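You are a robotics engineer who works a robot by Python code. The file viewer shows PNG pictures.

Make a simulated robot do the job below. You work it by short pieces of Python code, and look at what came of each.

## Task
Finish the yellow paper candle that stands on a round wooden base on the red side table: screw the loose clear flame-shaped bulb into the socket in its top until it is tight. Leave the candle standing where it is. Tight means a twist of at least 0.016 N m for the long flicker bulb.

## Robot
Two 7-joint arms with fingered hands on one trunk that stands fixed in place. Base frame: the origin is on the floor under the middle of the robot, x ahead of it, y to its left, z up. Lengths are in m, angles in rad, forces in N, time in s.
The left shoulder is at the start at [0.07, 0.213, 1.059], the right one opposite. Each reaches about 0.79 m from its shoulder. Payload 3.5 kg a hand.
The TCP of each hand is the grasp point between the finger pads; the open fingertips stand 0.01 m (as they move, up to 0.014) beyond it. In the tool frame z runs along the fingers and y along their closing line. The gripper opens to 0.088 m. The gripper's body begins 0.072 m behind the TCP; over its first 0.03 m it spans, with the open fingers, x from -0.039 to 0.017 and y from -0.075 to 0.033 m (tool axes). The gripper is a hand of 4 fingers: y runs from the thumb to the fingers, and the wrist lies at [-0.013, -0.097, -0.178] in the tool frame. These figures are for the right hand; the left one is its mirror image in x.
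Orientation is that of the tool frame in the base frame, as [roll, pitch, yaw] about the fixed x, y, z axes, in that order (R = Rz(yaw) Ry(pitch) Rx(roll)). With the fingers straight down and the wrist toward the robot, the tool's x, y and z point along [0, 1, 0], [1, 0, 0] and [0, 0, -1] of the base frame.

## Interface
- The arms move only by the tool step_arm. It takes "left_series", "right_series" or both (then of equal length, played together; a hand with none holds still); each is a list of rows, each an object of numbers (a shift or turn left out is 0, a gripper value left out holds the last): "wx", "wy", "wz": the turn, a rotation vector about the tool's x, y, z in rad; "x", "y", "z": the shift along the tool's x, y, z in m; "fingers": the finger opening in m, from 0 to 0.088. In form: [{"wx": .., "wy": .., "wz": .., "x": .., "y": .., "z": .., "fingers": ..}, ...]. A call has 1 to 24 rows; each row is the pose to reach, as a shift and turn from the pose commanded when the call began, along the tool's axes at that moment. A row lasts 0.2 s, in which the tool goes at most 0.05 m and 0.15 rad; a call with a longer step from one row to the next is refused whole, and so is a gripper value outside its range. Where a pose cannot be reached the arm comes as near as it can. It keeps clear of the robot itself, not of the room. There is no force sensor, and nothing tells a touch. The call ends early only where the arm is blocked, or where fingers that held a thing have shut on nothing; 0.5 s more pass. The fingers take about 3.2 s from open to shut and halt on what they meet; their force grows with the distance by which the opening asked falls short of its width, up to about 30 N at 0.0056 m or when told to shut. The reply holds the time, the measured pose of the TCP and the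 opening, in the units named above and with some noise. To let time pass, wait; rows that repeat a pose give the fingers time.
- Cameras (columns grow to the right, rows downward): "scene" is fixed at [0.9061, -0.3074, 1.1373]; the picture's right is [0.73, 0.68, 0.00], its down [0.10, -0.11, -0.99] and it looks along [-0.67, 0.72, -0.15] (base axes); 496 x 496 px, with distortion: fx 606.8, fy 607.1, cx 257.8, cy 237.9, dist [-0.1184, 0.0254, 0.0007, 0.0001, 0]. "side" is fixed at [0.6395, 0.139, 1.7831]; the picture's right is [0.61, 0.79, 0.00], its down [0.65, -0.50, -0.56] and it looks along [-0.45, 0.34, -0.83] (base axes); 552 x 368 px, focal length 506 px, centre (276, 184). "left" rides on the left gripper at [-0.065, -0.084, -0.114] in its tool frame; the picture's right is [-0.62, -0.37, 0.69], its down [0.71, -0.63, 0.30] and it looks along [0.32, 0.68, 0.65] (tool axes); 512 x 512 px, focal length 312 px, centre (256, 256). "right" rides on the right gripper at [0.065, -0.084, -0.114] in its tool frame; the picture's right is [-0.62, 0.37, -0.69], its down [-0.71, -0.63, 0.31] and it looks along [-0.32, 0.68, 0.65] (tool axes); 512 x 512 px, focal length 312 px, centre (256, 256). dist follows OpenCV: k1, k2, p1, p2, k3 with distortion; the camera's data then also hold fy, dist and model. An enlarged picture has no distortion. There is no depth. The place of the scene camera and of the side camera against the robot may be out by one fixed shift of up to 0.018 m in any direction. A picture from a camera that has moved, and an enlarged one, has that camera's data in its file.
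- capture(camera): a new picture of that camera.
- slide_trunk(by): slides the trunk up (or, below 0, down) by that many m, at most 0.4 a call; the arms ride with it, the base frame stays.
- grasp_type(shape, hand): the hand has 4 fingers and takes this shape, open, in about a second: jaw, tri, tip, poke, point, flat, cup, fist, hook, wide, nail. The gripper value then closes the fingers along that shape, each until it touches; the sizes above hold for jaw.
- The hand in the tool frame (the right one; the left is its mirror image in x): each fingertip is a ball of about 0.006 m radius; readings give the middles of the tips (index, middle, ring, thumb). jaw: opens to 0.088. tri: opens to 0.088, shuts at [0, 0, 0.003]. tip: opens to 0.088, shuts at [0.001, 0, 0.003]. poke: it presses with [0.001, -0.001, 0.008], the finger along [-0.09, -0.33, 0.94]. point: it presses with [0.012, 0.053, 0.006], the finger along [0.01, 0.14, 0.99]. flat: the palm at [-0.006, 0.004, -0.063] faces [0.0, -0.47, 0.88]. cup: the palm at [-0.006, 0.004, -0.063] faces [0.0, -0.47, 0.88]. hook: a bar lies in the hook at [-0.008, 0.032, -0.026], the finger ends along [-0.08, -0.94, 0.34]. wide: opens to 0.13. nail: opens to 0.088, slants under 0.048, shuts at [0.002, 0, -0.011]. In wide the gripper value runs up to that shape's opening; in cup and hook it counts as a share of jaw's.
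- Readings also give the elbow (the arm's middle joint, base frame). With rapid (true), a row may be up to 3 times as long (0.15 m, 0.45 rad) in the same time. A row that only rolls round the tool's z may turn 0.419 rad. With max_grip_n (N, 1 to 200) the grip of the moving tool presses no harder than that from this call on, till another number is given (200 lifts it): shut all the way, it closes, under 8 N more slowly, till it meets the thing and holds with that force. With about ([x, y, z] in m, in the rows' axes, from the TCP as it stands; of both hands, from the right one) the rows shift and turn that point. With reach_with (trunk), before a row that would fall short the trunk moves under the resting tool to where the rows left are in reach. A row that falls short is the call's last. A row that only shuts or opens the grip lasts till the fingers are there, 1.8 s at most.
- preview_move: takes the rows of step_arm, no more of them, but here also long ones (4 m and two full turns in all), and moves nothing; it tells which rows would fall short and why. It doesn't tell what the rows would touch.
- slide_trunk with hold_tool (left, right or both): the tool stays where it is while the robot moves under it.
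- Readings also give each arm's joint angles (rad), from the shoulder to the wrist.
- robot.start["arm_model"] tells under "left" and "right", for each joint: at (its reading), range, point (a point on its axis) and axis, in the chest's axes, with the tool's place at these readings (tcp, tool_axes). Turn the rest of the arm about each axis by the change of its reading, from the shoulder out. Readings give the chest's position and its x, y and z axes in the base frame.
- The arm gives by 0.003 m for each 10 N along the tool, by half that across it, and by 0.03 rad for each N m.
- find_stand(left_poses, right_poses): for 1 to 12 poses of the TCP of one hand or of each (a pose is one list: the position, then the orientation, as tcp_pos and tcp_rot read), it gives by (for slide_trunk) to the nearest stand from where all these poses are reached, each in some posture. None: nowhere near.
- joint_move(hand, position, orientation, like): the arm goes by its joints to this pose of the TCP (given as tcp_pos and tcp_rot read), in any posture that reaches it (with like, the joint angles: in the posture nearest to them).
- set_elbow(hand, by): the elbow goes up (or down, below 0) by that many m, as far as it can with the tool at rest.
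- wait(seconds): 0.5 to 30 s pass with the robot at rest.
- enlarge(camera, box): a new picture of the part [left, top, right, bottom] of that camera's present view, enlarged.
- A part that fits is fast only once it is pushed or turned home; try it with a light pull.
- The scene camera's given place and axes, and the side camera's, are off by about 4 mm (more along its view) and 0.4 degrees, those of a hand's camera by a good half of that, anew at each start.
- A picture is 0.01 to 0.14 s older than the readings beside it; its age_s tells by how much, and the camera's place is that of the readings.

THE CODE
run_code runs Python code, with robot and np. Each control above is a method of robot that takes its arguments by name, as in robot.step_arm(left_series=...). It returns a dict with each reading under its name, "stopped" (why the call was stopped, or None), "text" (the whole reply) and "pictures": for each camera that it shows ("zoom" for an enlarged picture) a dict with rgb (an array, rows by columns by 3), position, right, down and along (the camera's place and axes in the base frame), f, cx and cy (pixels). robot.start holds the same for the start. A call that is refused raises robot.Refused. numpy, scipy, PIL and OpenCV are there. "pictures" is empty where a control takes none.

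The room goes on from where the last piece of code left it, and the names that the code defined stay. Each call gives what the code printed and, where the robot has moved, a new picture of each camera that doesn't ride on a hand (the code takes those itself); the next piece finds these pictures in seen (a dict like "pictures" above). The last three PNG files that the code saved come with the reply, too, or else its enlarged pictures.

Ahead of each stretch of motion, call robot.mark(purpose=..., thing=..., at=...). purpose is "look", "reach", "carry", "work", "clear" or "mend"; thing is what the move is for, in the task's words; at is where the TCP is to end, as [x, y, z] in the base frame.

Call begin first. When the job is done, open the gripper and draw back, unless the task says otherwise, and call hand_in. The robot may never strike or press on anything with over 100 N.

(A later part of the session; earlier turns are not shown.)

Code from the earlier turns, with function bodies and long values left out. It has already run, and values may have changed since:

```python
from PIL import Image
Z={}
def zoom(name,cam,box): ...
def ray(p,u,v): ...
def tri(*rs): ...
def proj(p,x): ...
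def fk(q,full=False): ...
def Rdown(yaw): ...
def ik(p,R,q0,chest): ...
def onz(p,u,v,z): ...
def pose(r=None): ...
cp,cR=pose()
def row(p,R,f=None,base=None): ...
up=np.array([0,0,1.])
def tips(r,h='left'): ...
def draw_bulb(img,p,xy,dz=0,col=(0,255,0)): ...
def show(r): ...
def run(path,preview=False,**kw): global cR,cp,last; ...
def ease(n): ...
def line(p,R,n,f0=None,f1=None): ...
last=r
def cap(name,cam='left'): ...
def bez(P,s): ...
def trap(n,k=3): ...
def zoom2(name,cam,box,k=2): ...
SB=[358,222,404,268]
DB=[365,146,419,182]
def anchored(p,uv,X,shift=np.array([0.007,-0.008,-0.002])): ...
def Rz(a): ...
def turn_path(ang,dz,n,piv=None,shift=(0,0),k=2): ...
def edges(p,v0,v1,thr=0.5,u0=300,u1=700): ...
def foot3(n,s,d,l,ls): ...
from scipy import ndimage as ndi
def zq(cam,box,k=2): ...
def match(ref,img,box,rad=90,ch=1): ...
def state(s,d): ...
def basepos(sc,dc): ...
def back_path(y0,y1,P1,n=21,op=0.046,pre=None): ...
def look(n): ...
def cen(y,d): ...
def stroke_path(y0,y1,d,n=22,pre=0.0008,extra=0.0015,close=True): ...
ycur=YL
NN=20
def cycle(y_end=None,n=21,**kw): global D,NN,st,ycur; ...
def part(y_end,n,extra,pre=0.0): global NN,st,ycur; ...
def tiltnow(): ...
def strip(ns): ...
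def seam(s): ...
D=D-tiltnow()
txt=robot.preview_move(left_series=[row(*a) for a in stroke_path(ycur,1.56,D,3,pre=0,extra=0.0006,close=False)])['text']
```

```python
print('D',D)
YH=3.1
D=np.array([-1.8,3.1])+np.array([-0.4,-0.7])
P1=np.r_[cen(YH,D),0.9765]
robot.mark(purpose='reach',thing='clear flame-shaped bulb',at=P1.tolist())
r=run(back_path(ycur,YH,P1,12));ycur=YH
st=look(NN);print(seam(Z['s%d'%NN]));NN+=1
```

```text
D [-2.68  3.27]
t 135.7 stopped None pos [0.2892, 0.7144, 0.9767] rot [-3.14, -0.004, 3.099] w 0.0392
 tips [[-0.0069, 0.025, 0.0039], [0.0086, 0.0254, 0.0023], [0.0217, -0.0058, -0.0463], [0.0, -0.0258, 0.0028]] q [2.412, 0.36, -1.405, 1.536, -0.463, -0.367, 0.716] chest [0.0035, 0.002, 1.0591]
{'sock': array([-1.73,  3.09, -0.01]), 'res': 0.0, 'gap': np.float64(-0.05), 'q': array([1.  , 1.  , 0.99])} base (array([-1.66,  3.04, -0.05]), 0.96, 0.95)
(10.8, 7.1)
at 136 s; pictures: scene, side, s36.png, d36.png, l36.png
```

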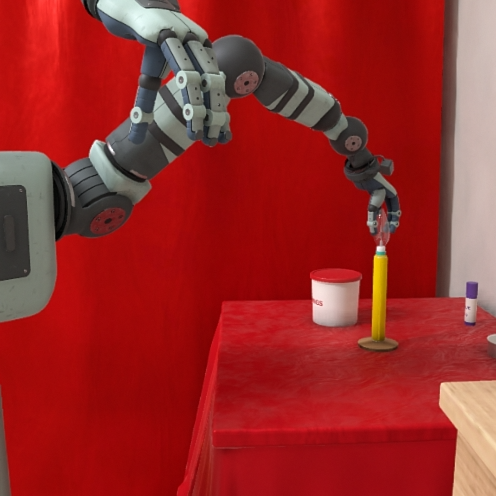

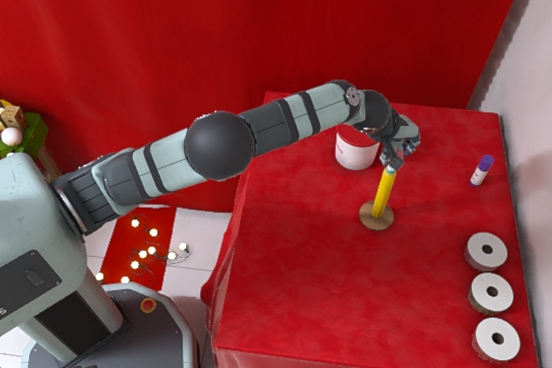

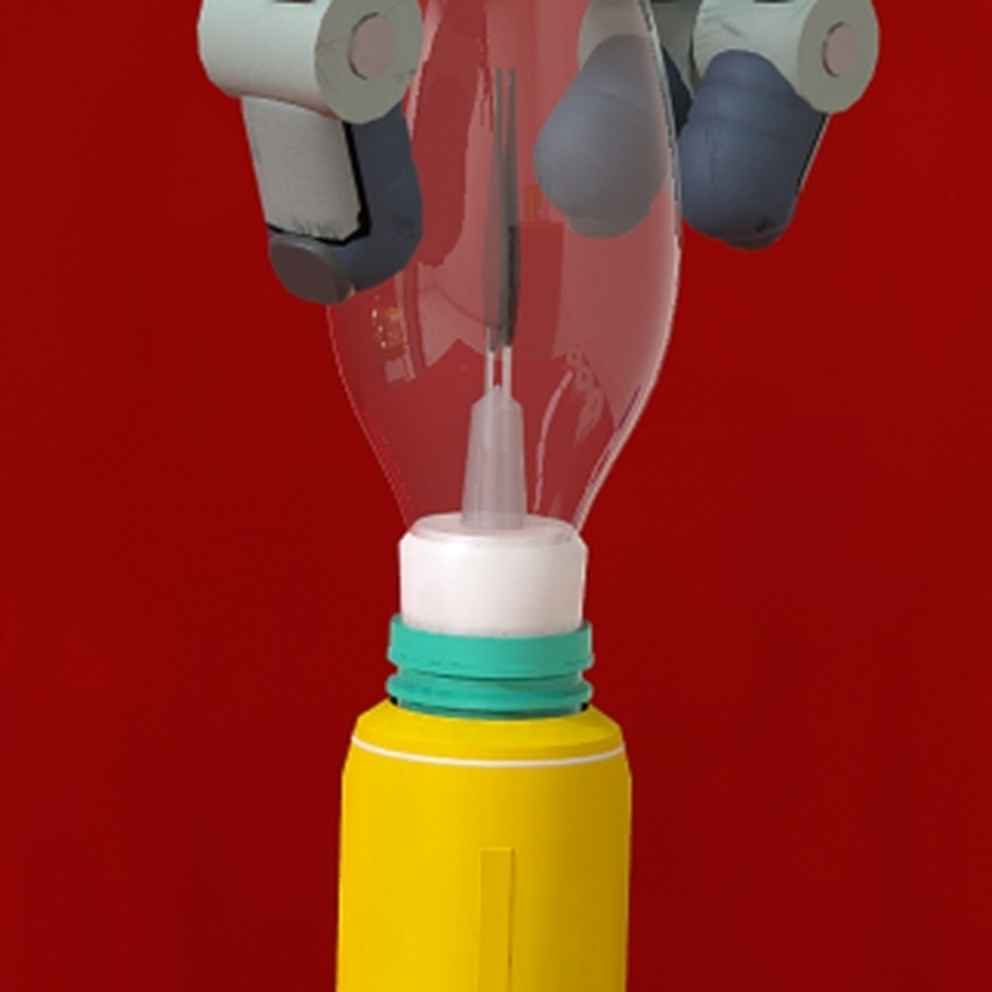

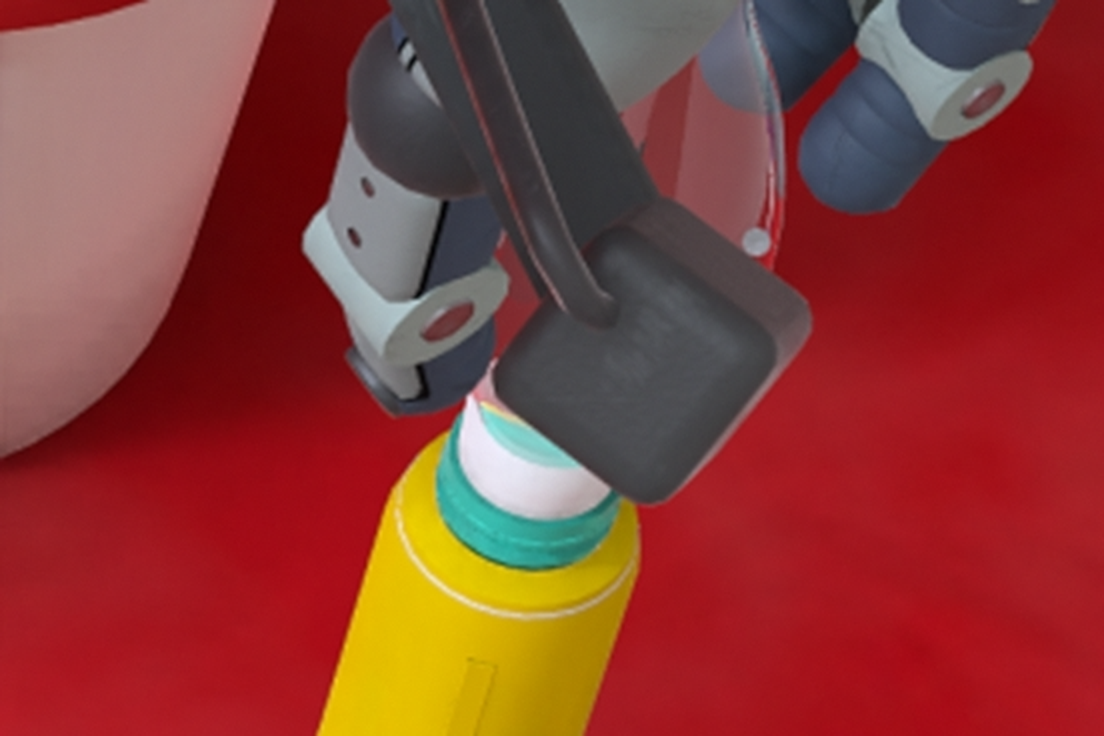

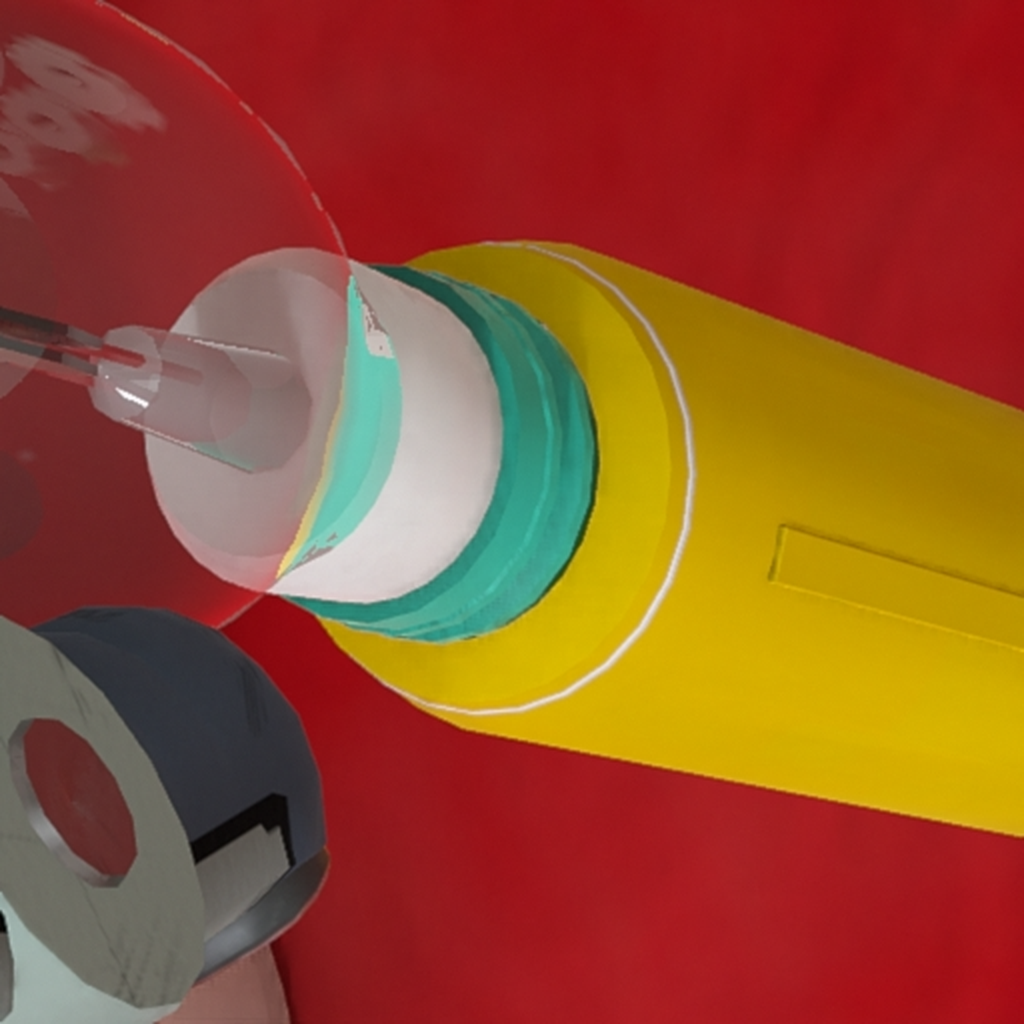

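```python
z0=cp[2];c0=cen(YH,D)
path=[(np.r_[c0,z0],cR,0.0),(np.r_[c0,z0-0.0006],cR,None),(np.r_[c0,z0-0.0013],cR,None)]
for s in (0.25,0.65,1.0):
    y=YH-0.2*s;path.append((np.r_[cen(y,D),z0-0.0013-0.0006*s],Rdown(y),None))
robot.mark(purpose='work',thing='screw the bulb tight',at=path[-1][0].tolist())
r=run(path);ycur=YH-0.2
st=look(NN);print(seam(Z['s%d'%NN]));NN+=1
strip([NN-3,NN-2,NN-1])
```

```text
t 138.1 stopped None pos [0.29, 0.7134, 0.9754] rot [3.136, -0.001, 2.901] w 0.0268
 tips [[-0.0064, 0.0177, 0.0027], [0.0079, 0.018, 0.0035], [0.0208, -0.0046, -0.052], [-0.0005, -0.0205, 0.0022]] q [2.456, 0.393, -1.435, 1.548, -0.557, -0.279, 0.531] chest [0.0031, 0.0018, 1.0591]
{'sock': array([-0.35,  2.93, -0.01]), 'res': 0.0, 'gap': np.float64(-0.09), 'q': array([1.  , 1.  , 0.99])} base (array([-0.28,  2.84, -0.02]), 0.95, 0.95)
(5.1, 5.7)
at 138 s; pictures: scene, side, d37.png, l37.png, strip.png
```

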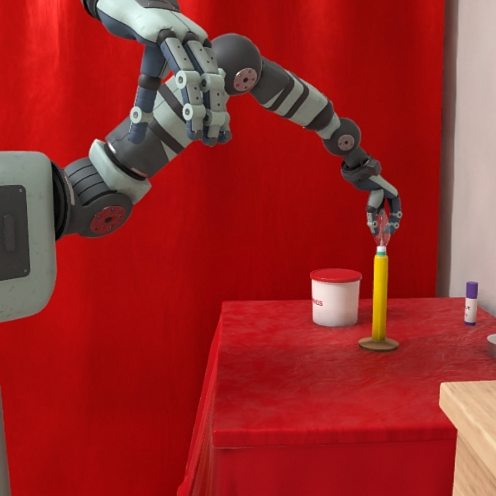

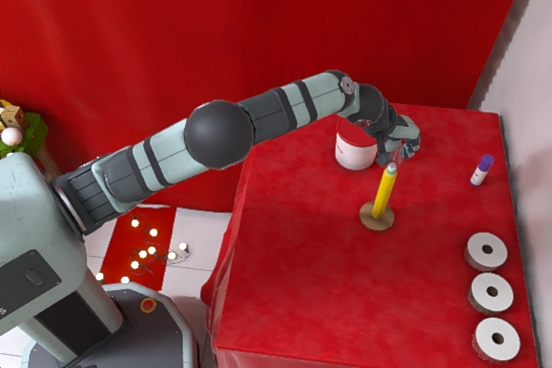

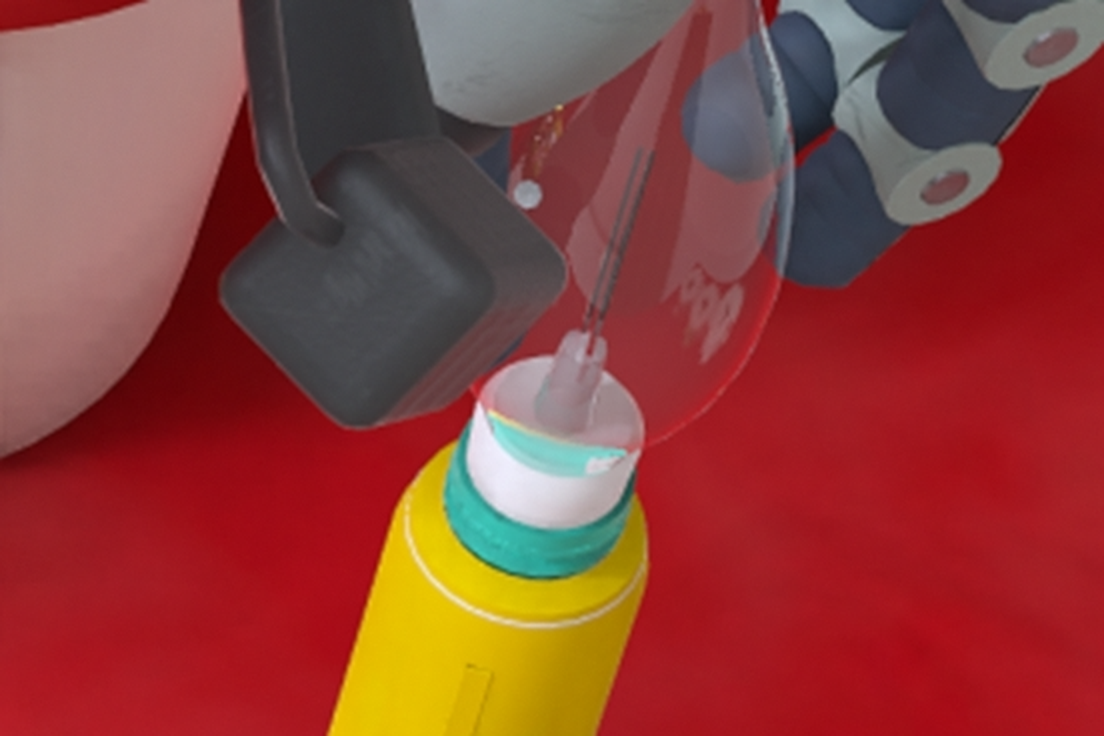

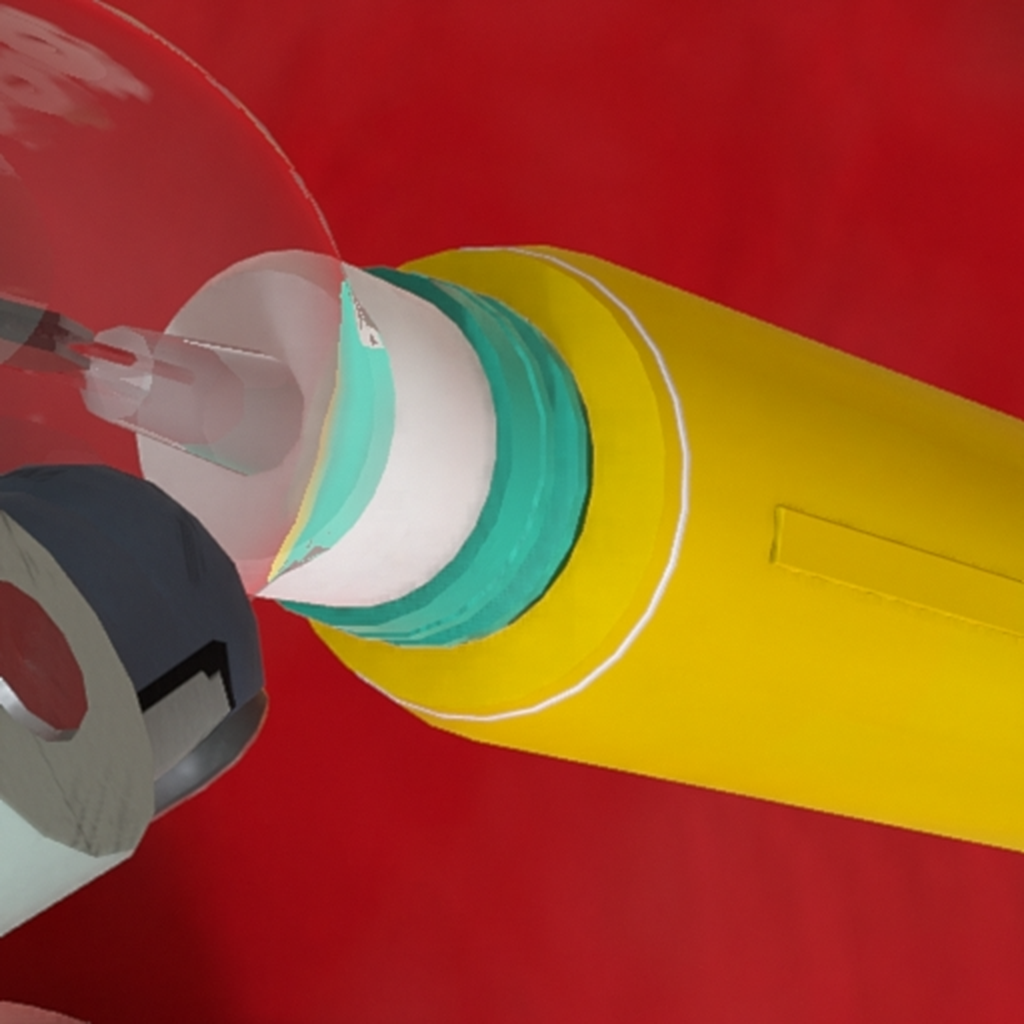

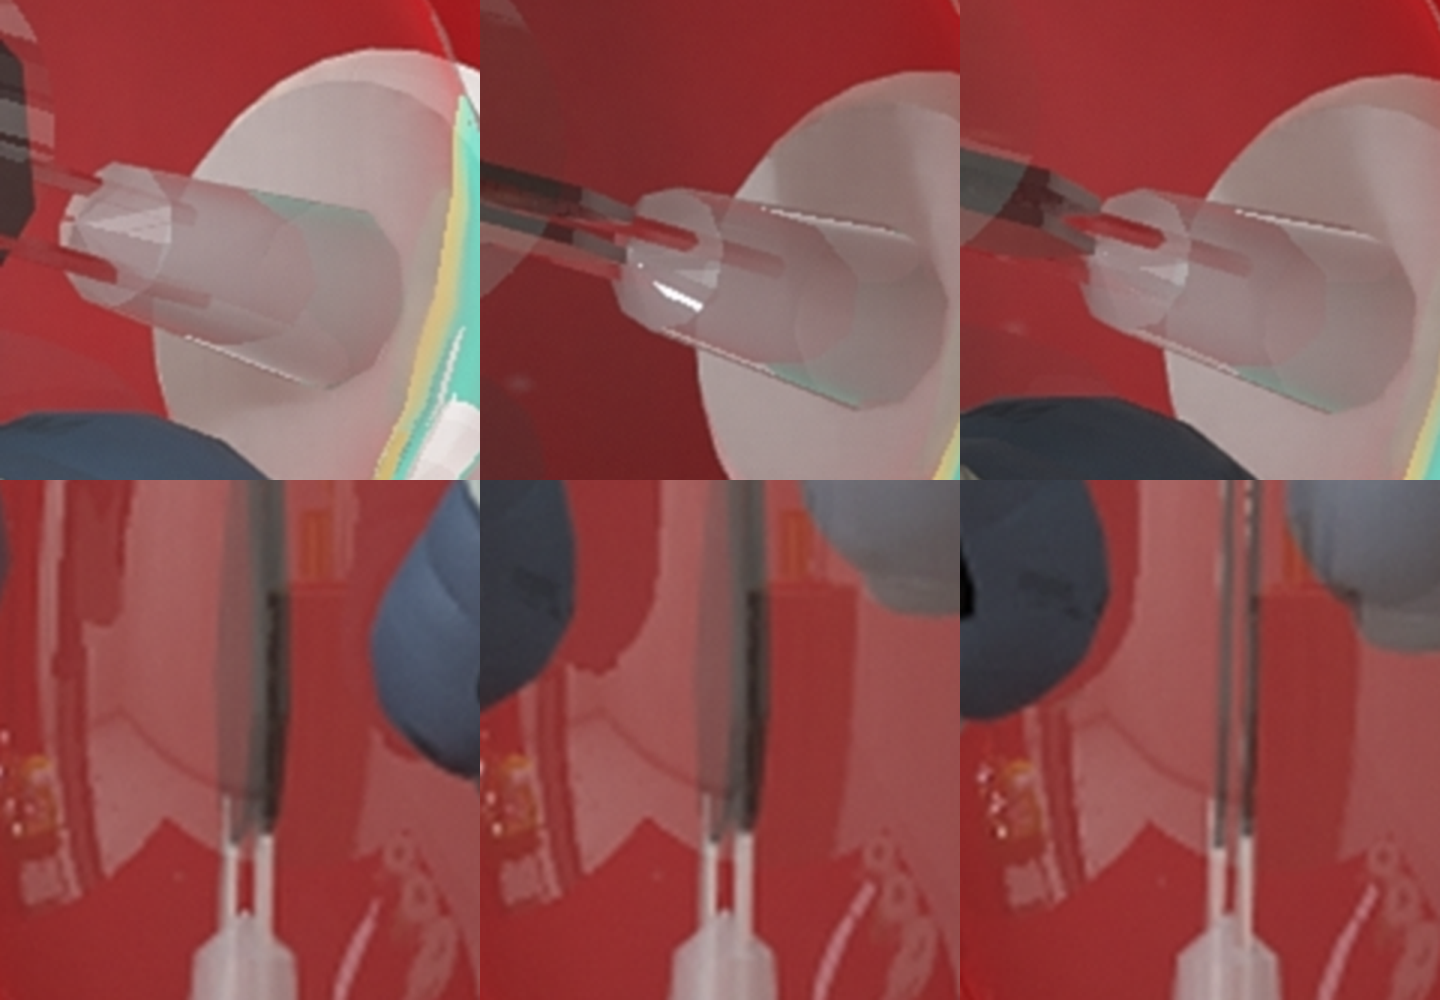

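```python
z0=cp[2];c0=cp[:2].copy()
path=[(np.r_[c0,z0-0.001],cR,None),(np.r_[c0,z0-0.002],cR,None)]
for s in (0.2,0.6,1.0):
    y=ycur-0.13*s;path.append((np.r_[cen(y,D),z0-0.0022-0.0008*s],Rdown(y),None))
robot.mark(purpose='work',thing='screw the bulb tight',at=path[-1][0].tolist())
r=run(path,max_grip_n=5);ycur-=0.13;print(cp)
st=look(NN);print(seam(Z['s%d'%NN]));NN+=1
strip([NN-3,NN-2,NN-1])
```

```text
t 139.5 stopped None pos [0.2898, 0.7131, 0.9746] rot [3.137, -0.003, 2.767] w 0.0257
 tips [[-0.0064, 0.0177, 0.0027], [0.0079, 0.018, 0.0035], [0.0211, -0.0038, -0.0539], [-0.0018, -0.0193, 0.0028]] q [2.489, 0.431, -1.456, 1.534, -0.632, -0.248, 0.401] chest [0.0032, 0.0011, 1.0586]
[0.2889 0.7143 0.9716]
{'sock': array([-0.54,  2.87, -0.02]), 'res': 0.0, 'gap': np.float64(-0.09), 'q': array([1.  , 1.  , 0.99])} base (array([-0.32,  2.79, -0.04]), 0.95, 0.96)
(5.1, 4.8)
at 139 s; pictures: scene, side, d38.png, l38.png, strip.png
```

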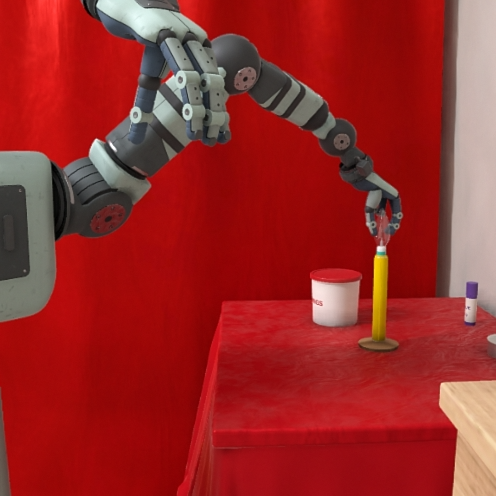

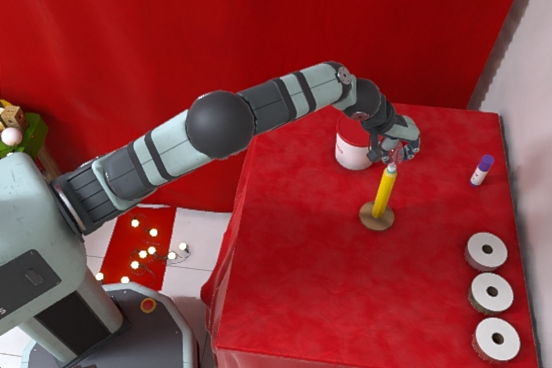

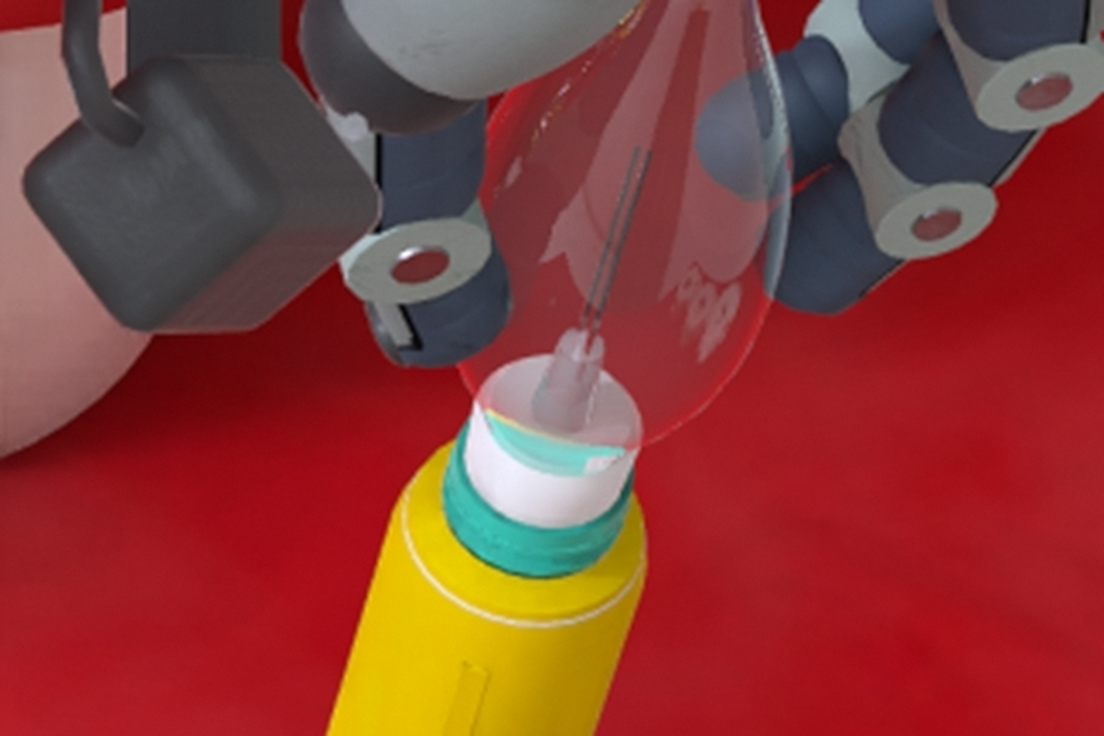

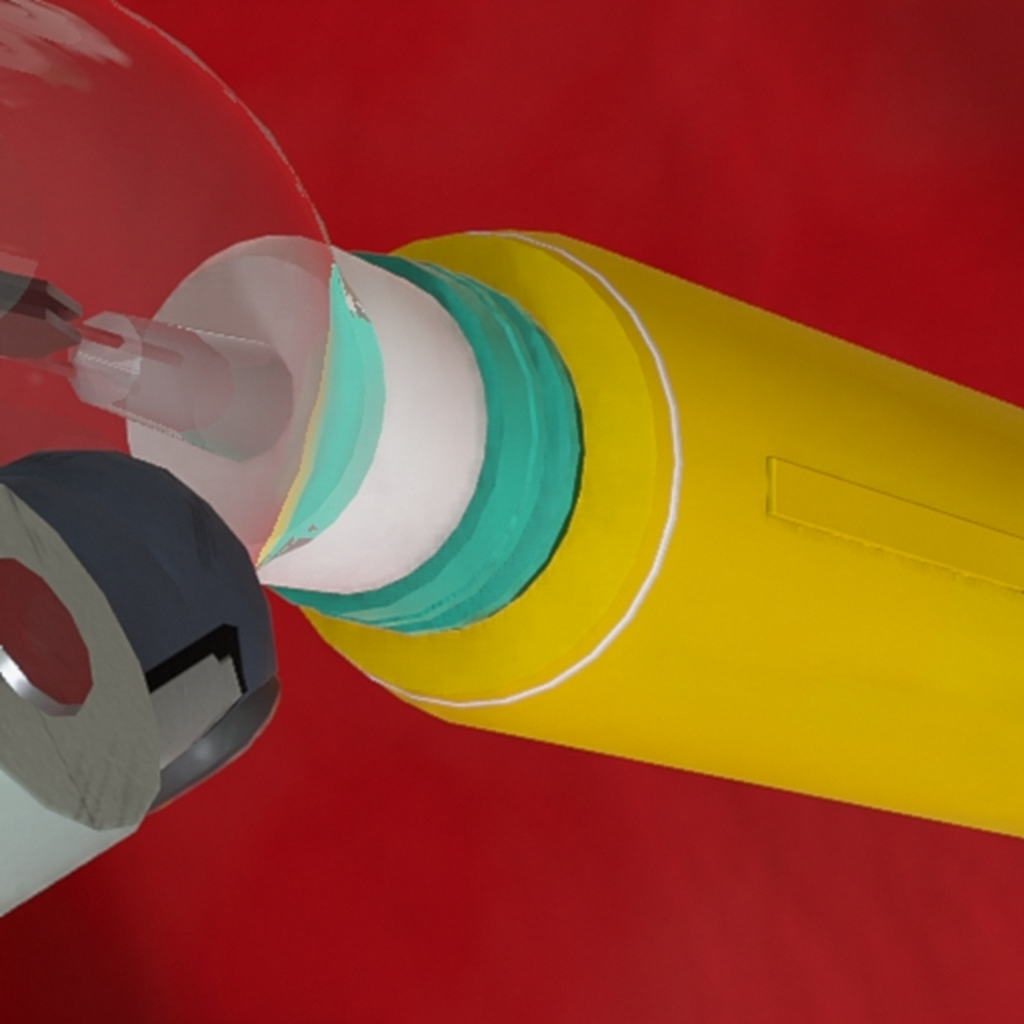

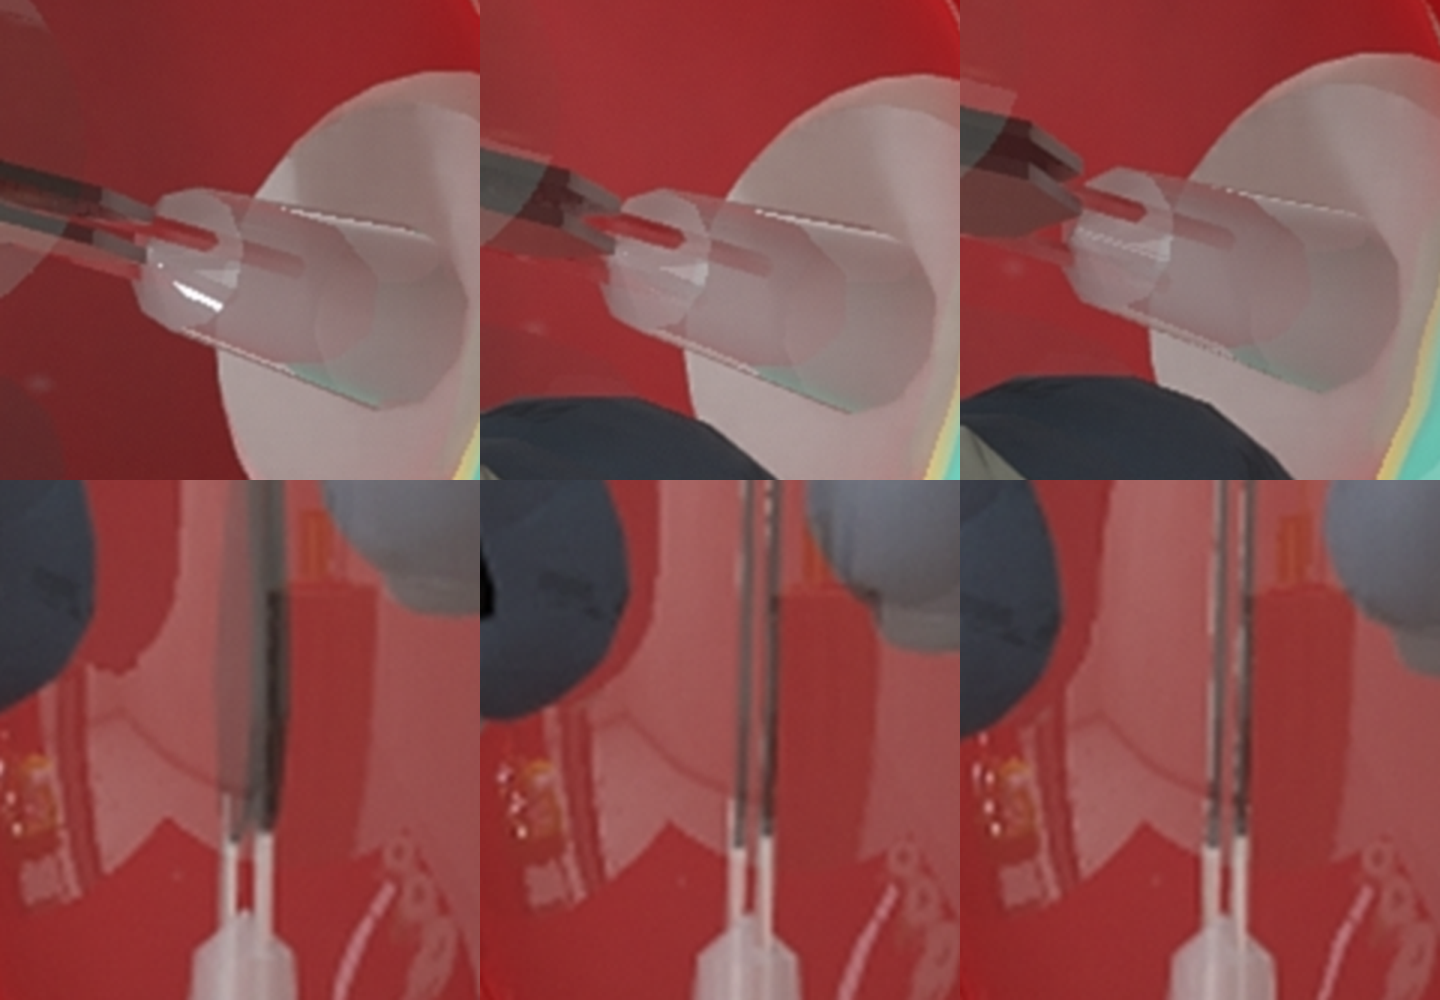

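```python
p=zoom2('l38w','left',[180,215,370,405])
a_=np.array(Image.fromarray(Z['l3z']['rgb']).resize((1024,1024),Image.LANCZOS))
Image.fromarray(np.hstack([a_[:,100:900],p['rgb'][:,100:900]])).save('o1.png')
print(last['text'])
```

```text
time_s: 139.5
left_tcp_pos: [0.2898, 0.7131, 0.9746]
left_tcp_rot: [3.137, -0.003, 2.767]
left_grip_width: 0.0257
left_shape: tri
left_fingertips: [[-0.0064, 0.0177, 0.0027], [0.0079, 0.018, 0.0035], [0.0211, -0.0038, -0.0539], [-0.0018, -0.0193, 0.0028]]
left_joint angles: [2.489, 0.431, -1.456, 1.534, -0.632, -0.248, 0.401]
left_elbow: [0.228, 0.3621, 1.2602]
right_tcp_pos: [0.5255, 0.0095, 1.1455]
right_tcp_rot: [-3.141, 0.002, 1.571]
right_grip_width: 0.0878
right_shape: jaw
right_fingertips: [[0.0046, 0.049, 0.0026], [-0.009, 0.0494, 0.0037], [-0.0234, 0.0508, 0.0003], [0.0003, -0.0506, 0.0008]]
right_joint angles: [2.674, -0.091, 0.967, 1.192, 1.126, -0.654, -0.279]
right_elbow: [0.2175, -0.1605, 1.3123]
left joints allow a turn about the tool's z of: [1.222, -1.92]
trunk travel left (down, up): [-0.622, 0.218]
chest position: [0.0032, 0.0011, 1.0586]
chest axes: [[1.0, 0.0, -0.0021], [0.0, 1.0, -0.0013], [0.0021, 0.0013, 1.0]]
at 139 s; pictures: l38w.png, o1.png
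```

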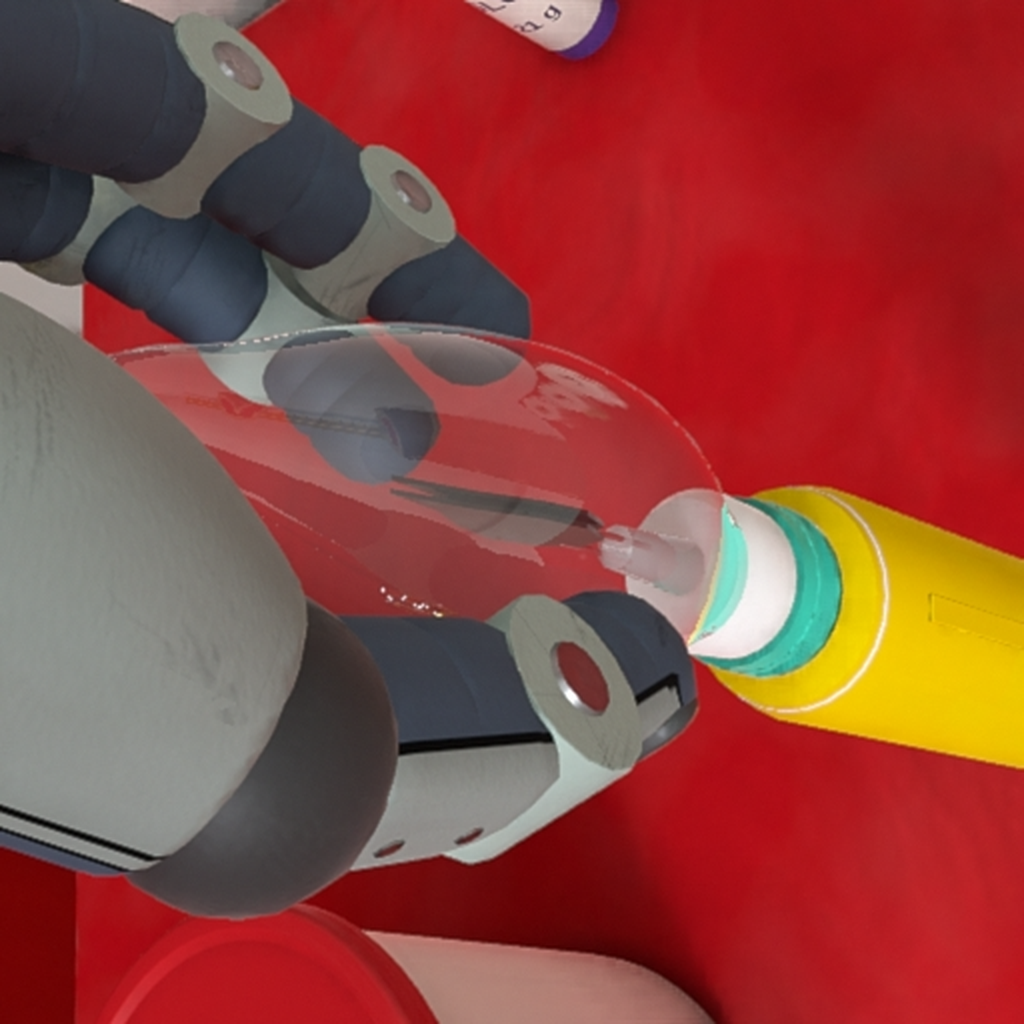

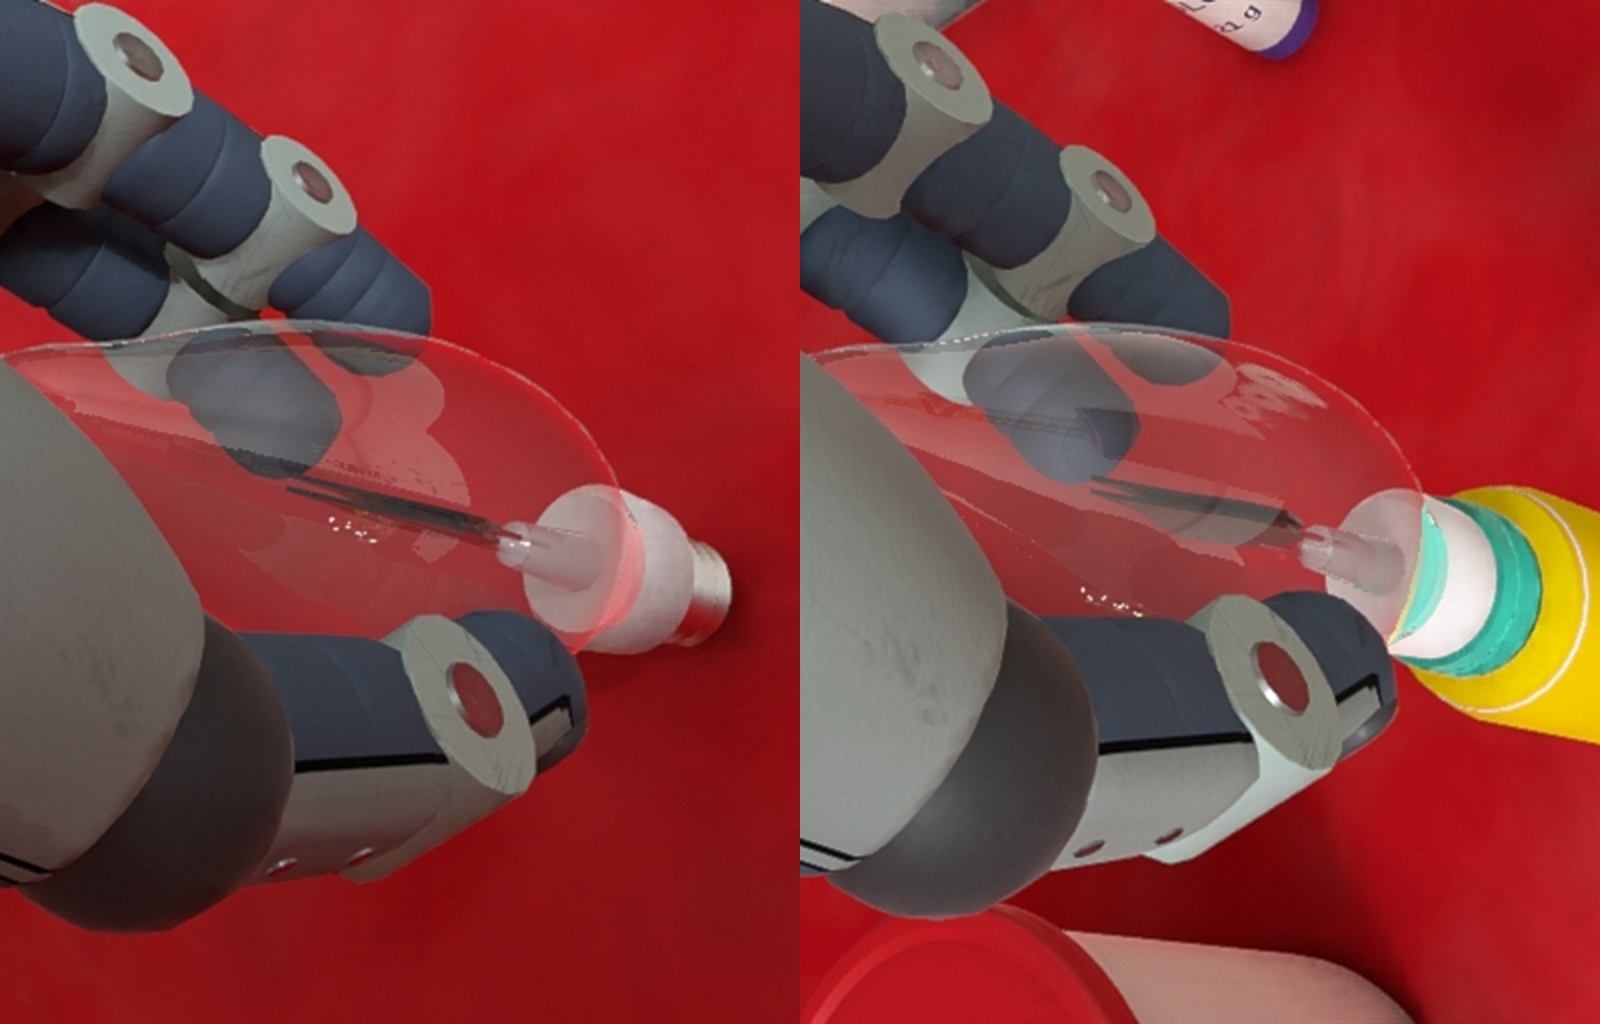

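```python
E=np.array([0.305,0.60,1.11])
robot.mark(purpose='clear',thing='clear flame-shaped bulb',at=E.tolist())
p0=cp+up*0.002
path=[(p0,cR,0.036),(p0,cR,0.042)]
for s in ease(14):
    path.append((bez([p0,p0+up*.08,p0+up*.12,p0+up*.135,E],s),cR,0.065))
txt=robot.preview_move(left_series=[row(*a) for a in path])['text'];print(txt)
if txt.startswith('every'):
    r=run(path)
    s=zoom2('s%d'%NN,'scene',SB);d=zq('side',DB)
    print(state(s,d),seam(s),basepos(zq('scene',[320,240,440,360],1),zq('side',[345,155,415,240],1)))
    zoom2('fin','scene',[290,180,480,370])
```

```text
every row is in reach
left fingertips at the last pose, as now bent (base frame): [[0.318, 0.613, 1.107], [0.304, 0.619, 1.107], [0.284, 0.603, 1.164], [0.299, 0.58, 1.107]]
t 144.1 stopped None pos [0.3044, 0.5992, 1.1085] rot [-3.14, 0.0, 2.768] w 0.0626
 tips [[-0.0068, 0.0382, 0.0033], [0.0084, 0.0382, 0.0032], [0.0215, -0.0054, -0.0469], [0.0008, -0.0384, 0.0015]] q [2.641, -0.024, -1.56, 1.719, -0.731, -0.543, 0.485] chest [0.0036, 0.0014, 1.0583]
{'sock': array([-0.37,  2.72,  0.  ]), 'res': 0.0, 'gap': np.float64(-0.03), 'q': array([1.  , 1.  , 0.99])} (4.8, 5.8) (array([-0.34,  2.7 ,  0.  ]), 0.92, 0.93)
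at 144 s; pictures: scene, side, s39.png, fin.png
```

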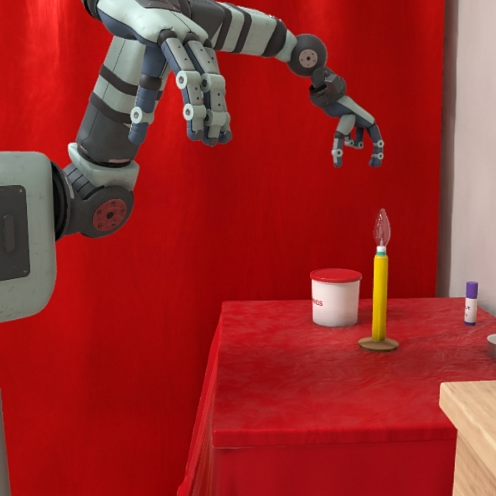

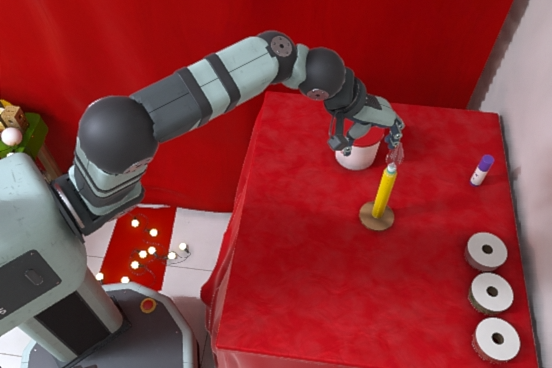

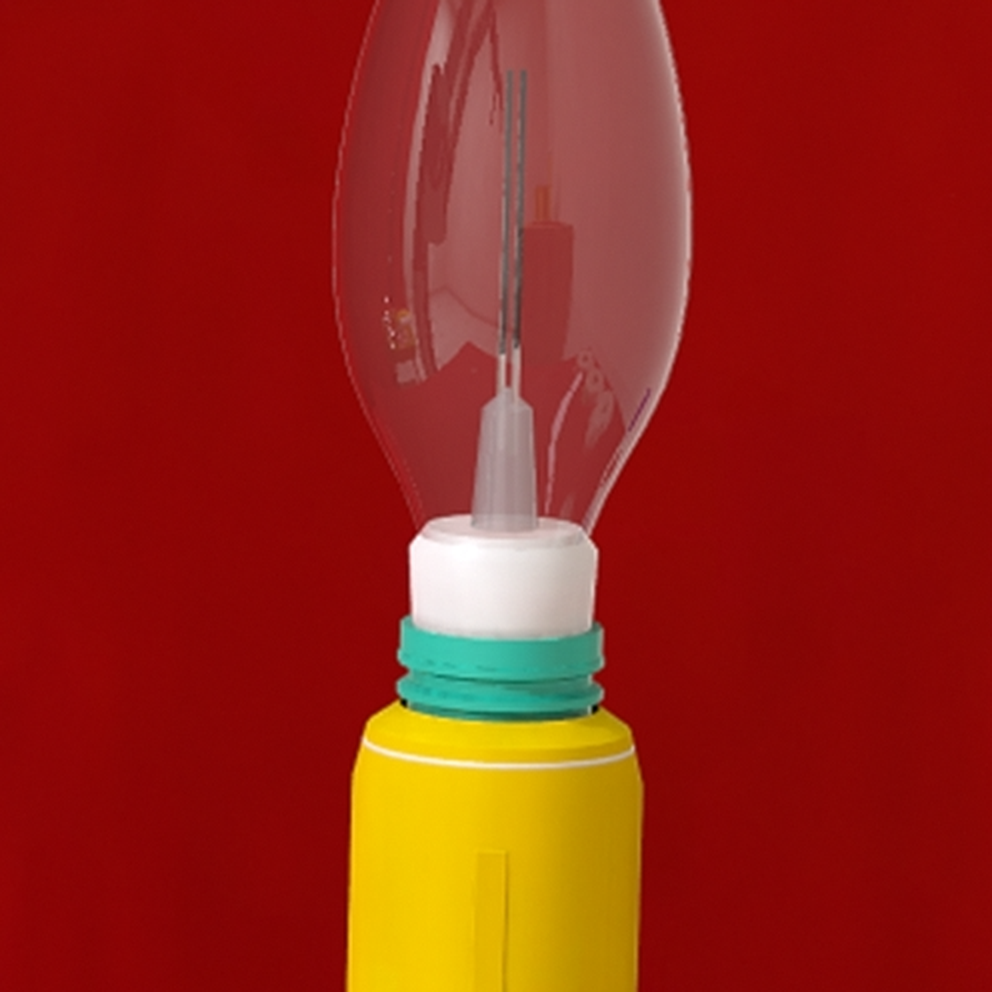

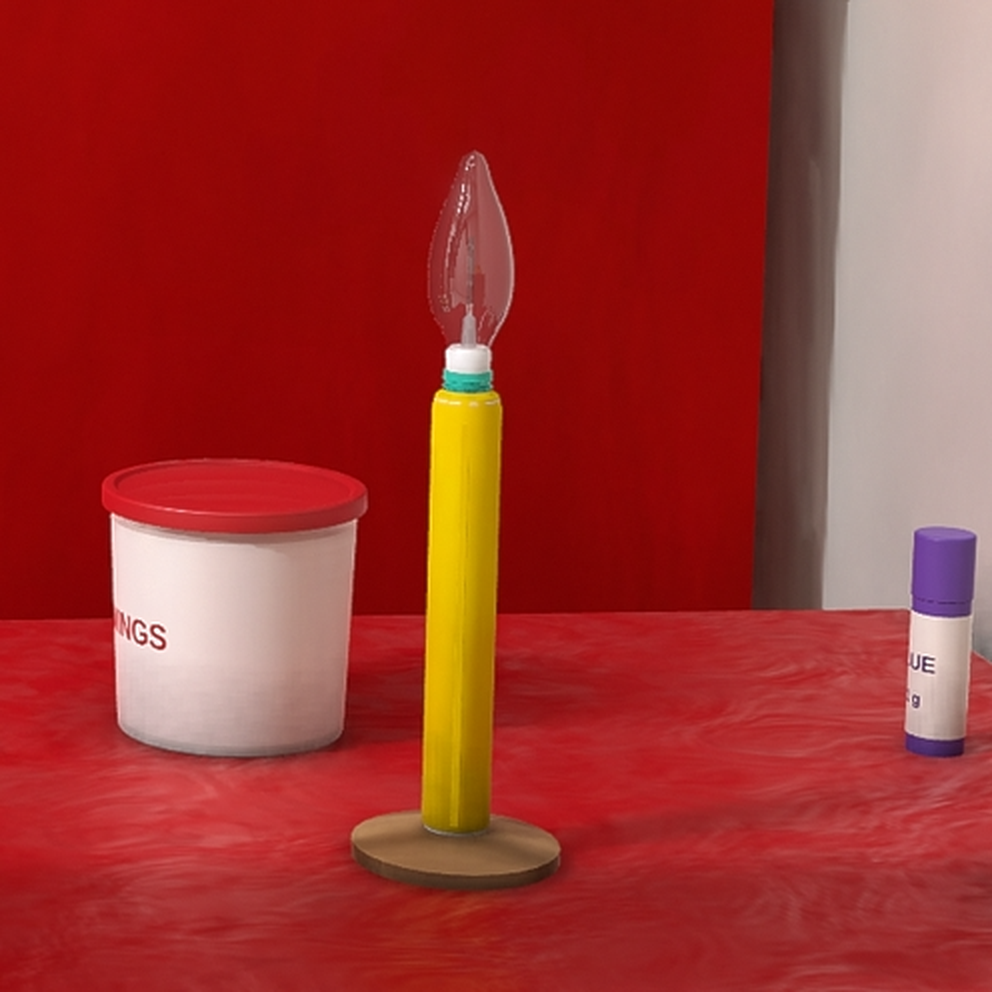

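Request:
hand_in()

```text
Handed in.
```

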